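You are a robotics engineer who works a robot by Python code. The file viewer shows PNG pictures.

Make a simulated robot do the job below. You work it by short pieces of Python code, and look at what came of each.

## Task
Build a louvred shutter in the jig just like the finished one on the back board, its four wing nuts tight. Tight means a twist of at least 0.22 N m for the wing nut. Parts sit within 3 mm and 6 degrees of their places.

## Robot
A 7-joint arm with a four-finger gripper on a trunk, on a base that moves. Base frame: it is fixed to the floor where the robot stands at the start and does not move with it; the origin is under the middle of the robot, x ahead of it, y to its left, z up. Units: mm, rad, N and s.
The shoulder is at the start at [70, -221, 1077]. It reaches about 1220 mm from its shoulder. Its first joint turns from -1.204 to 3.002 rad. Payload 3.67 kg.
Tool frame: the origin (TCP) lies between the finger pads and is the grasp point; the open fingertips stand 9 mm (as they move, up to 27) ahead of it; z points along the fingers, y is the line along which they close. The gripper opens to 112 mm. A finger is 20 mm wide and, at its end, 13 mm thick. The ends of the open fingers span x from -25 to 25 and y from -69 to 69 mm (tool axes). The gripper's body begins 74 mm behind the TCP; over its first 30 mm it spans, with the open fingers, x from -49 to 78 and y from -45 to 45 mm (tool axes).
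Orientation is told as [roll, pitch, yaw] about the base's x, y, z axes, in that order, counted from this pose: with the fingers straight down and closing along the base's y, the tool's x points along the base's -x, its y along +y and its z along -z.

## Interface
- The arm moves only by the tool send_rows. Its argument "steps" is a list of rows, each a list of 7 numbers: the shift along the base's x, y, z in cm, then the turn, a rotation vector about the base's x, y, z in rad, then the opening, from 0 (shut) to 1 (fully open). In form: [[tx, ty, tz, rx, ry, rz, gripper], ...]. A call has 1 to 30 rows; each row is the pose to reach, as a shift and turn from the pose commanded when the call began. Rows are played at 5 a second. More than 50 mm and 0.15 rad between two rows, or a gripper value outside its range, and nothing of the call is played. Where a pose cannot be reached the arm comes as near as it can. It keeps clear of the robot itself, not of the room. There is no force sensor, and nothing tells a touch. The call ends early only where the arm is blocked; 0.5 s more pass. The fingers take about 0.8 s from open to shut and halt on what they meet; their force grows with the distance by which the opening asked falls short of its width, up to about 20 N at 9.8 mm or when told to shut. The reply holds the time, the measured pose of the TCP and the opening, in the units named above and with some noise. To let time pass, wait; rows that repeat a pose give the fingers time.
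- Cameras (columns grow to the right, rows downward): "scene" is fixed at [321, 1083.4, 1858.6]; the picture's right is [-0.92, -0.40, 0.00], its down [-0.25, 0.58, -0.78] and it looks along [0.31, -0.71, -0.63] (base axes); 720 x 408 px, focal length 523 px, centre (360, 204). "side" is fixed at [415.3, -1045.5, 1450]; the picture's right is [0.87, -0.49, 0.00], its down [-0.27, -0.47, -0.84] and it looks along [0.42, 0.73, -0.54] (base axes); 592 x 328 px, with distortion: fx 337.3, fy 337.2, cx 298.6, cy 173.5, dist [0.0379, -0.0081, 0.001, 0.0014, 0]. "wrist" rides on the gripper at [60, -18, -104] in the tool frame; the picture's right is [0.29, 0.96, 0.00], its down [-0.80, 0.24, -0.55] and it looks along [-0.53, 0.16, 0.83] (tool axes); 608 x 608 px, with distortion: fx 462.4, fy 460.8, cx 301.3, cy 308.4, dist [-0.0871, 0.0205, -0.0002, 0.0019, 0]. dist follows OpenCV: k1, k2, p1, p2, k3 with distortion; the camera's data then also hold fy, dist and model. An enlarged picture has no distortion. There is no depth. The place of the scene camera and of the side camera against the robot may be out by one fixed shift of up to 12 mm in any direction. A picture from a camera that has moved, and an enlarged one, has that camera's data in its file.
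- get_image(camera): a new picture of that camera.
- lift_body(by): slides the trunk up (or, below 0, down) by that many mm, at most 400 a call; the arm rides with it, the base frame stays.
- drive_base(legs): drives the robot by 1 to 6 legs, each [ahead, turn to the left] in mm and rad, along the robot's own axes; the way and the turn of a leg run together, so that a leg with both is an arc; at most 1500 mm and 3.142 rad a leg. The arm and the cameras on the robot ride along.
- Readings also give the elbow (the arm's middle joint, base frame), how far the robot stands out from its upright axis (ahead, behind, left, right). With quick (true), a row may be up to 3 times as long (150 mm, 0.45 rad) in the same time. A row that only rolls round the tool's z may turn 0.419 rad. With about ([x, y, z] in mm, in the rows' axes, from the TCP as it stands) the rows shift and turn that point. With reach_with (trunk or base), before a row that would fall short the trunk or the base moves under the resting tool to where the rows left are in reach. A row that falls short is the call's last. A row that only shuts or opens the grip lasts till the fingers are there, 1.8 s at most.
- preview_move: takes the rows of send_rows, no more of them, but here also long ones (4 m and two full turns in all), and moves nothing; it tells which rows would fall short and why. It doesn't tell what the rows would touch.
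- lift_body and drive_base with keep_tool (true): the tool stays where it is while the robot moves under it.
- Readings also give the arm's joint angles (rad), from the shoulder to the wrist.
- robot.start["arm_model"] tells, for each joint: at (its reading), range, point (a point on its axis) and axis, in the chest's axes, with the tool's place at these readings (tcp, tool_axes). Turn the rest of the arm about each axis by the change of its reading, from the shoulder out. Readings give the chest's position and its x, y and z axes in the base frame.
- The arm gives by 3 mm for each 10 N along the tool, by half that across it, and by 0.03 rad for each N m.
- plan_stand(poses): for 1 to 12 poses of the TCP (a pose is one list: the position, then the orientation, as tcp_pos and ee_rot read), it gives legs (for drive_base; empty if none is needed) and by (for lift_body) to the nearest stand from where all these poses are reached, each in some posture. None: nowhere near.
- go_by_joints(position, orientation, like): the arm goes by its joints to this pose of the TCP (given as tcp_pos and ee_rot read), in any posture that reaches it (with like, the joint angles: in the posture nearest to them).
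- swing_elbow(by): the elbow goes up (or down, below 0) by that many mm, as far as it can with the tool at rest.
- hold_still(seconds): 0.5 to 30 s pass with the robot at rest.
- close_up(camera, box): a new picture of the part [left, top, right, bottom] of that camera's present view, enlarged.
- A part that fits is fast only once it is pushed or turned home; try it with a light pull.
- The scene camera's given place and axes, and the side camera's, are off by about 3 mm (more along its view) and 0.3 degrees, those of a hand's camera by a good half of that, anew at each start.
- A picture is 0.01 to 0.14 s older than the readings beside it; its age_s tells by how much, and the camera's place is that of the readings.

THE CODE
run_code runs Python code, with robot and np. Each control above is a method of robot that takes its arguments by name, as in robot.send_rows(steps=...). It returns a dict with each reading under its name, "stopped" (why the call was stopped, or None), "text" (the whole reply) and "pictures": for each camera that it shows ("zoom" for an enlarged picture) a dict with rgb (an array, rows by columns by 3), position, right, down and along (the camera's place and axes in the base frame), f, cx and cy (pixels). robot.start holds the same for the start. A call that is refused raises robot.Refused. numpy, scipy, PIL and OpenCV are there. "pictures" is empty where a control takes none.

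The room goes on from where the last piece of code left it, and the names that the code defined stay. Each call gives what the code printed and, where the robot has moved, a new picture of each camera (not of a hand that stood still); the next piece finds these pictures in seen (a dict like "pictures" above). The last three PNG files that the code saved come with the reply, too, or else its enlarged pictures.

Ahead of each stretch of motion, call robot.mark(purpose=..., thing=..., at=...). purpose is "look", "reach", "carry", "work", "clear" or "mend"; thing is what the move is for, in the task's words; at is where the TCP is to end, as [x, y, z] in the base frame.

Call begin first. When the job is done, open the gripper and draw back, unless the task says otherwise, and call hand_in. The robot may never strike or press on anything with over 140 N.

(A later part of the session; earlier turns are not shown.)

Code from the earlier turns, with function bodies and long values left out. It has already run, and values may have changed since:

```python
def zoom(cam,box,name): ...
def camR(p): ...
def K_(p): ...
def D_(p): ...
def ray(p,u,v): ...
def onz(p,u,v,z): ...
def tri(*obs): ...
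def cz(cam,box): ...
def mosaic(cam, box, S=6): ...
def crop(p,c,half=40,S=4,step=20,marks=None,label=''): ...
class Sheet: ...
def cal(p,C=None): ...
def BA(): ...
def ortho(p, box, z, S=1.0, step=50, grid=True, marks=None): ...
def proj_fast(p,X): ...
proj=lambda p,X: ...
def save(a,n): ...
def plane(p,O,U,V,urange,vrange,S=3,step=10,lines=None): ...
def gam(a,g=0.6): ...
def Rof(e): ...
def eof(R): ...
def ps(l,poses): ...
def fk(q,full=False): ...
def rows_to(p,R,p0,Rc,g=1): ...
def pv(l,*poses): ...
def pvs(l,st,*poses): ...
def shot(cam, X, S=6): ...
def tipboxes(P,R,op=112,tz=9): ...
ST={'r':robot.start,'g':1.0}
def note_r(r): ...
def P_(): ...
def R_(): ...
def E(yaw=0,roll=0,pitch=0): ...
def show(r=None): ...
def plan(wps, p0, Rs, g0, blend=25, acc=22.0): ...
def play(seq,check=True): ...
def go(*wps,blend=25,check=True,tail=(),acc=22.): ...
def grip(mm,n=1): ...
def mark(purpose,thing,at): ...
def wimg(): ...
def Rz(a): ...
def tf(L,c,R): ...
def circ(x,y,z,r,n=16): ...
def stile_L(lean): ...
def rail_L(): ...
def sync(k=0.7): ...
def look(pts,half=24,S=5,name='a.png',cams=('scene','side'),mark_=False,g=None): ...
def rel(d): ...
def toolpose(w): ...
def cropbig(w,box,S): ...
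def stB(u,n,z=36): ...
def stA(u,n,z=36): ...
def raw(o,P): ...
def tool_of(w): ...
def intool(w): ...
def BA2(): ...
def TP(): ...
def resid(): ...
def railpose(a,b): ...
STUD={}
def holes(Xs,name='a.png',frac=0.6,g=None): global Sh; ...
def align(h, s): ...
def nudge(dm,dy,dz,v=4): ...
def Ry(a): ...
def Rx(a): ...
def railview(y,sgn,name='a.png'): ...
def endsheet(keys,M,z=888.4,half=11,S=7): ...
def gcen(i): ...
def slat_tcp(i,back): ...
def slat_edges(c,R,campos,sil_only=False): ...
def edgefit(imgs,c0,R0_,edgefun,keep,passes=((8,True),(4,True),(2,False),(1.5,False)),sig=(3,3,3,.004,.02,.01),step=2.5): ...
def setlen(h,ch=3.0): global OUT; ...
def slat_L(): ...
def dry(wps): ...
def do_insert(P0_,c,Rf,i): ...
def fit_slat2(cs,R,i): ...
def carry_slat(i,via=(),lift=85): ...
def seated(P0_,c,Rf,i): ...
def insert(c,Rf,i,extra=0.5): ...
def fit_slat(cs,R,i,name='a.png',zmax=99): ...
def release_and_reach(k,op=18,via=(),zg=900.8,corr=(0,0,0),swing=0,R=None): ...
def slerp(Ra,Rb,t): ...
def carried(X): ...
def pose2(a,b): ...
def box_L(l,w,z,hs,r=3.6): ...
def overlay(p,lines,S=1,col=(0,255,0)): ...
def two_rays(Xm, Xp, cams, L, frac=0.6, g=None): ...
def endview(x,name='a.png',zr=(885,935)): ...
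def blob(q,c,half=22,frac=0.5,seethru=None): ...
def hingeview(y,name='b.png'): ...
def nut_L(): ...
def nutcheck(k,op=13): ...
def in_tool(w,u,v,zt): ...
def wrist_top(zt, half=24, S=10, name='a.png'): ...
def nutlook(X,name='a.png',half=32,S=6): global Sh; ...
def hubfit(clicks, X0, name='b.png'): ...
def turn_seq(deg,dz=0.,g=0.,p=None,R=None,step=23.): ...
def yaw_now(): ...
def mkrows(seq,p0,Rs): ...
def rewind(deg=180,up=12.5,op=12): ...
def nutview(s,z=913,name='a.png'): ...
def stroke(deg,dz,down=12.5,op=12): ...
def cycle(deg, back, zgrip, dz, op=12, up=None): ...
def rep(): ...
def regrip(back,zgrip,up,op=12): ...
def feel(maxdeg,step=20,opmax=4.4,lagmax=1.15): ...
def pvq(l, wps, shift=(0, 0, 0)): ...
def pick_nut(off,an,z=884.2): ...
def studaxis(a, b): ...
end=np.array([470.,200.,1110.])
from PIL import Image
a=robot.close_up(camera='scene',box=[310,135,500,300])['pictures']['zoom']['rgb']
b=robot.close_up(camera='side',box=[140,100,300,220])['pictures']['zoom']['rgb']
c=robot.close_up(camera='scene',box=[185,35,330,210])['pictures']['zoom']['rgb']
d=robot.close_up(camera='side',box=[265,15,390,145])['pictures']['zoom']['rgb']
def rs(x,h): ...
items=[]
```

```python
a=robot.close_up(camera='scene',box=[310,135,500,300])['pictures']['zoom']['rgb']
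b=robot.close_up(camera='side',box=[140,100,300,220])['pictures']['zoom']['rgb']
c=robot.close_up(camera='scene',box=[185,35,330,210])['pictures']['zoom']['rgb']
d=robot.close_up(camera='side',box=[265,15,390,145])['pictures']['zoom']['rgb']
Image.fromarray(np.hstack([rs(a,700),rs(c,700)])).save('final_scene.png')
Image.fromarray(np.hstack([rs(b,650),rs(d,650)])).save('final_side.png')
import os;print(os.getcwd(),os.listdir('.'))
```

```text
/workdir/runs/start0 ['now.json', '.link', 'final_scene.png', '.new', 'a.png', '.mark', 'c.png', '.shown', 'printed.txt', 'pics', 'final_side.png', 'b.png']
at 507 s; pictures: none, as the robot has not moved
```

View /workdir/runs/start0/final_scene.png

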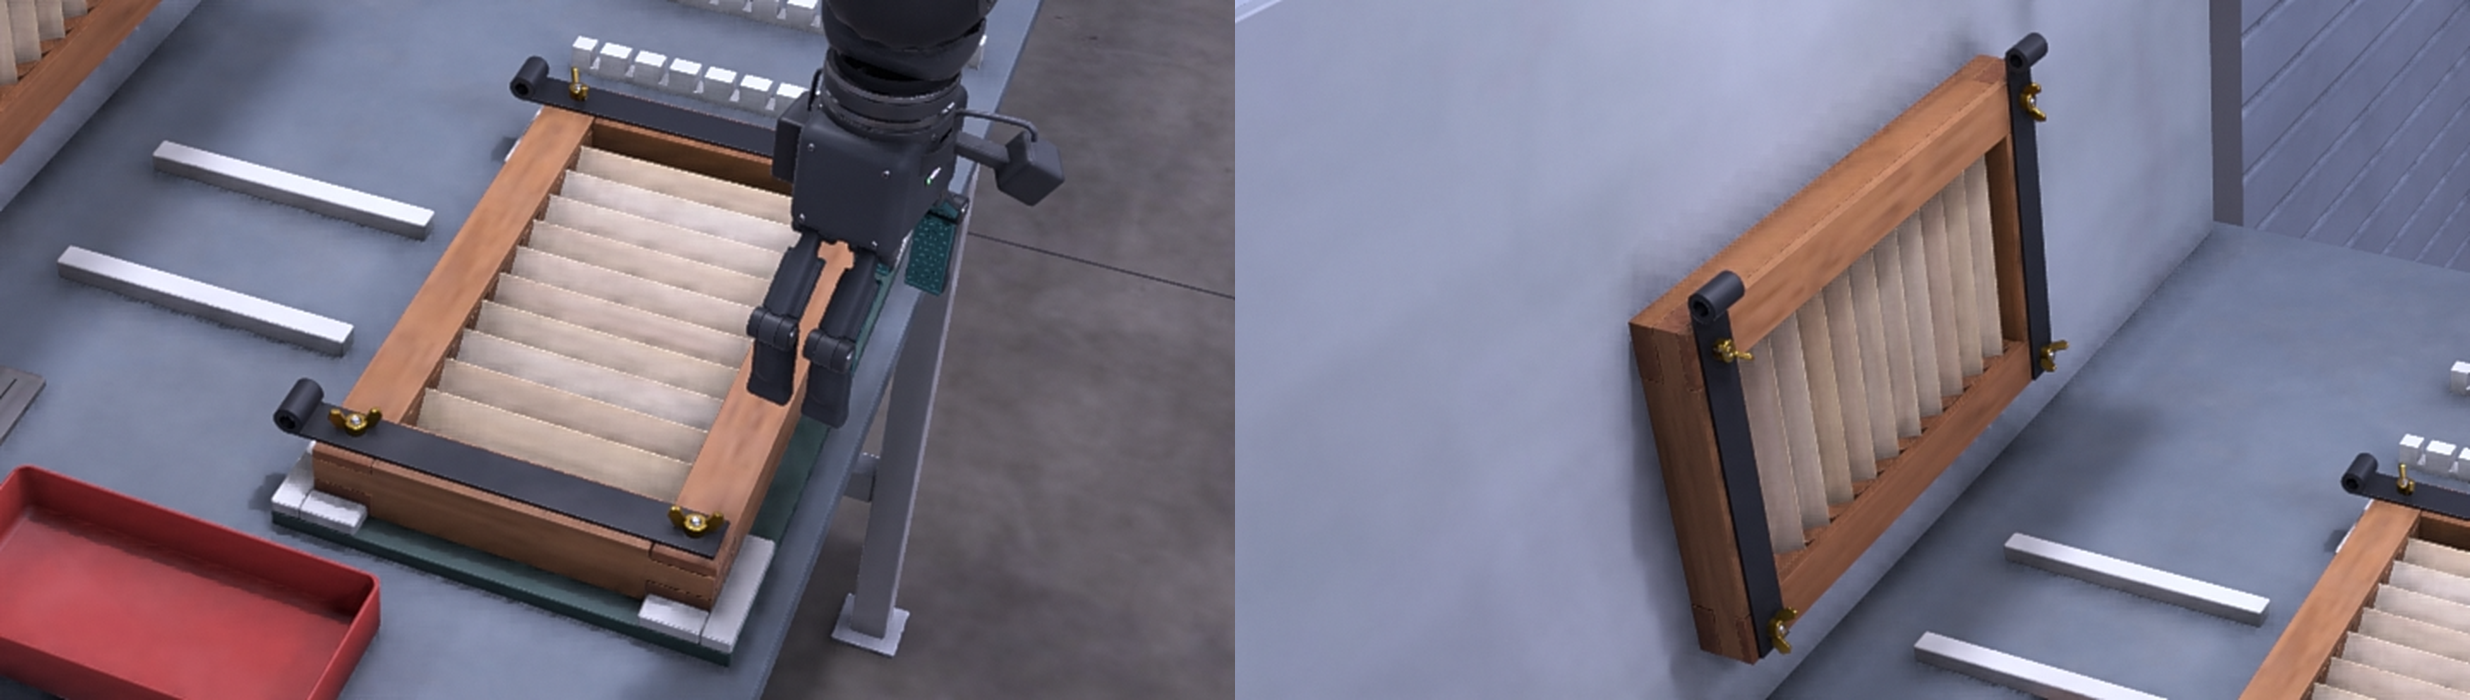

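View /workdir/runs/start0/final_side.png

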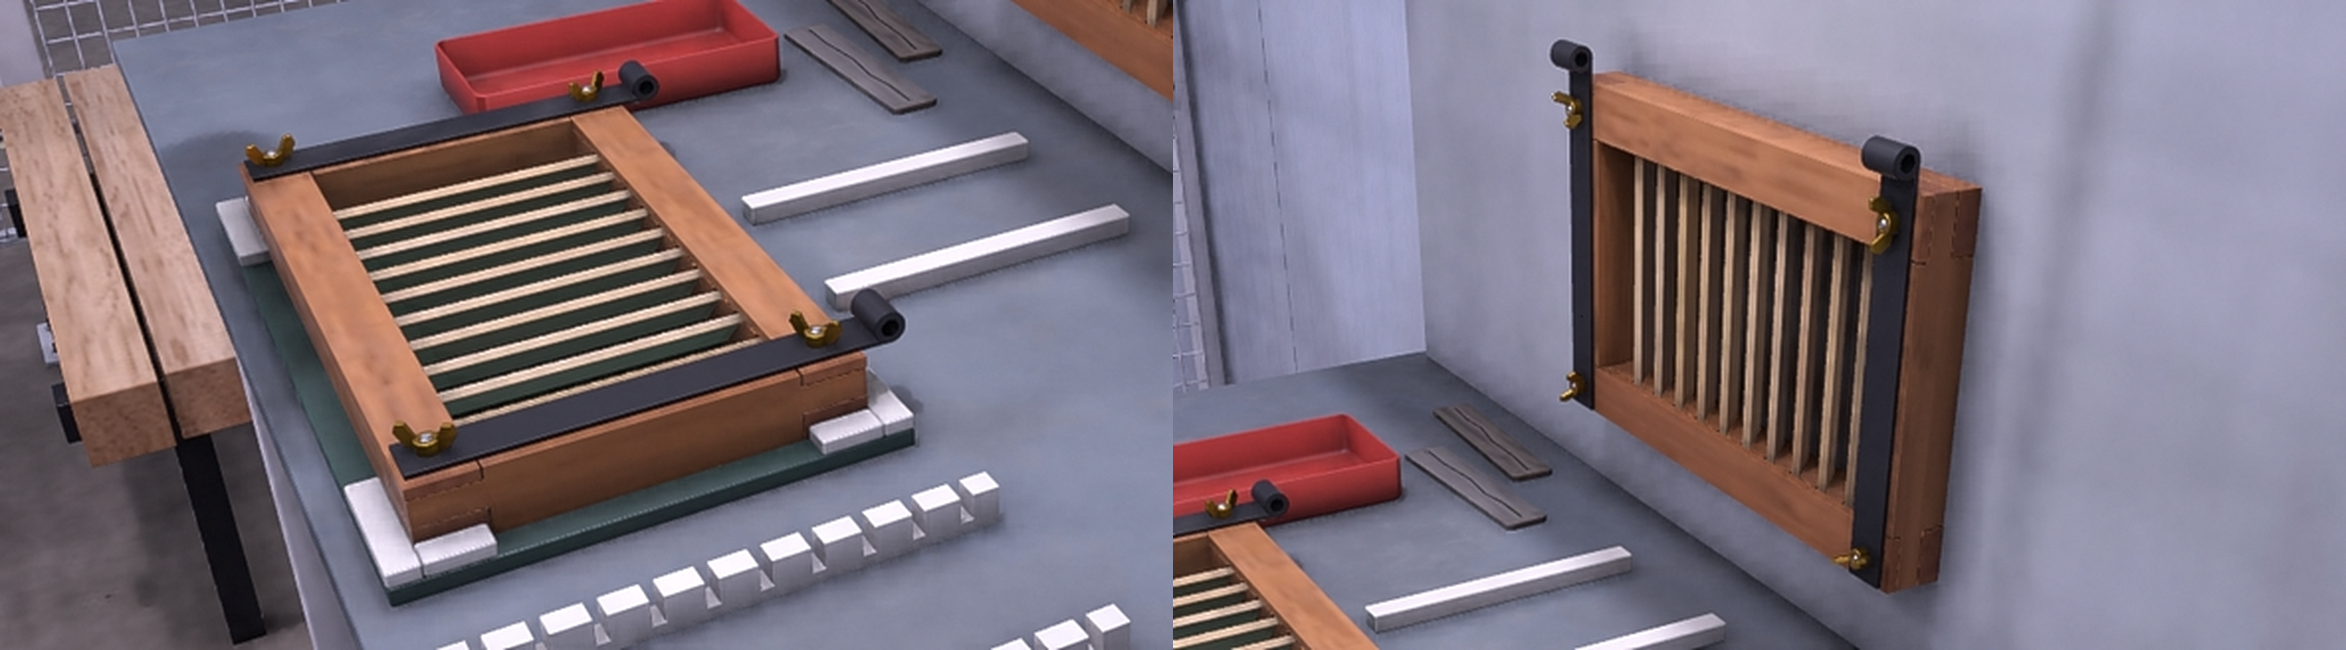

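Request:
hand_in()

```text
Handed in.
```

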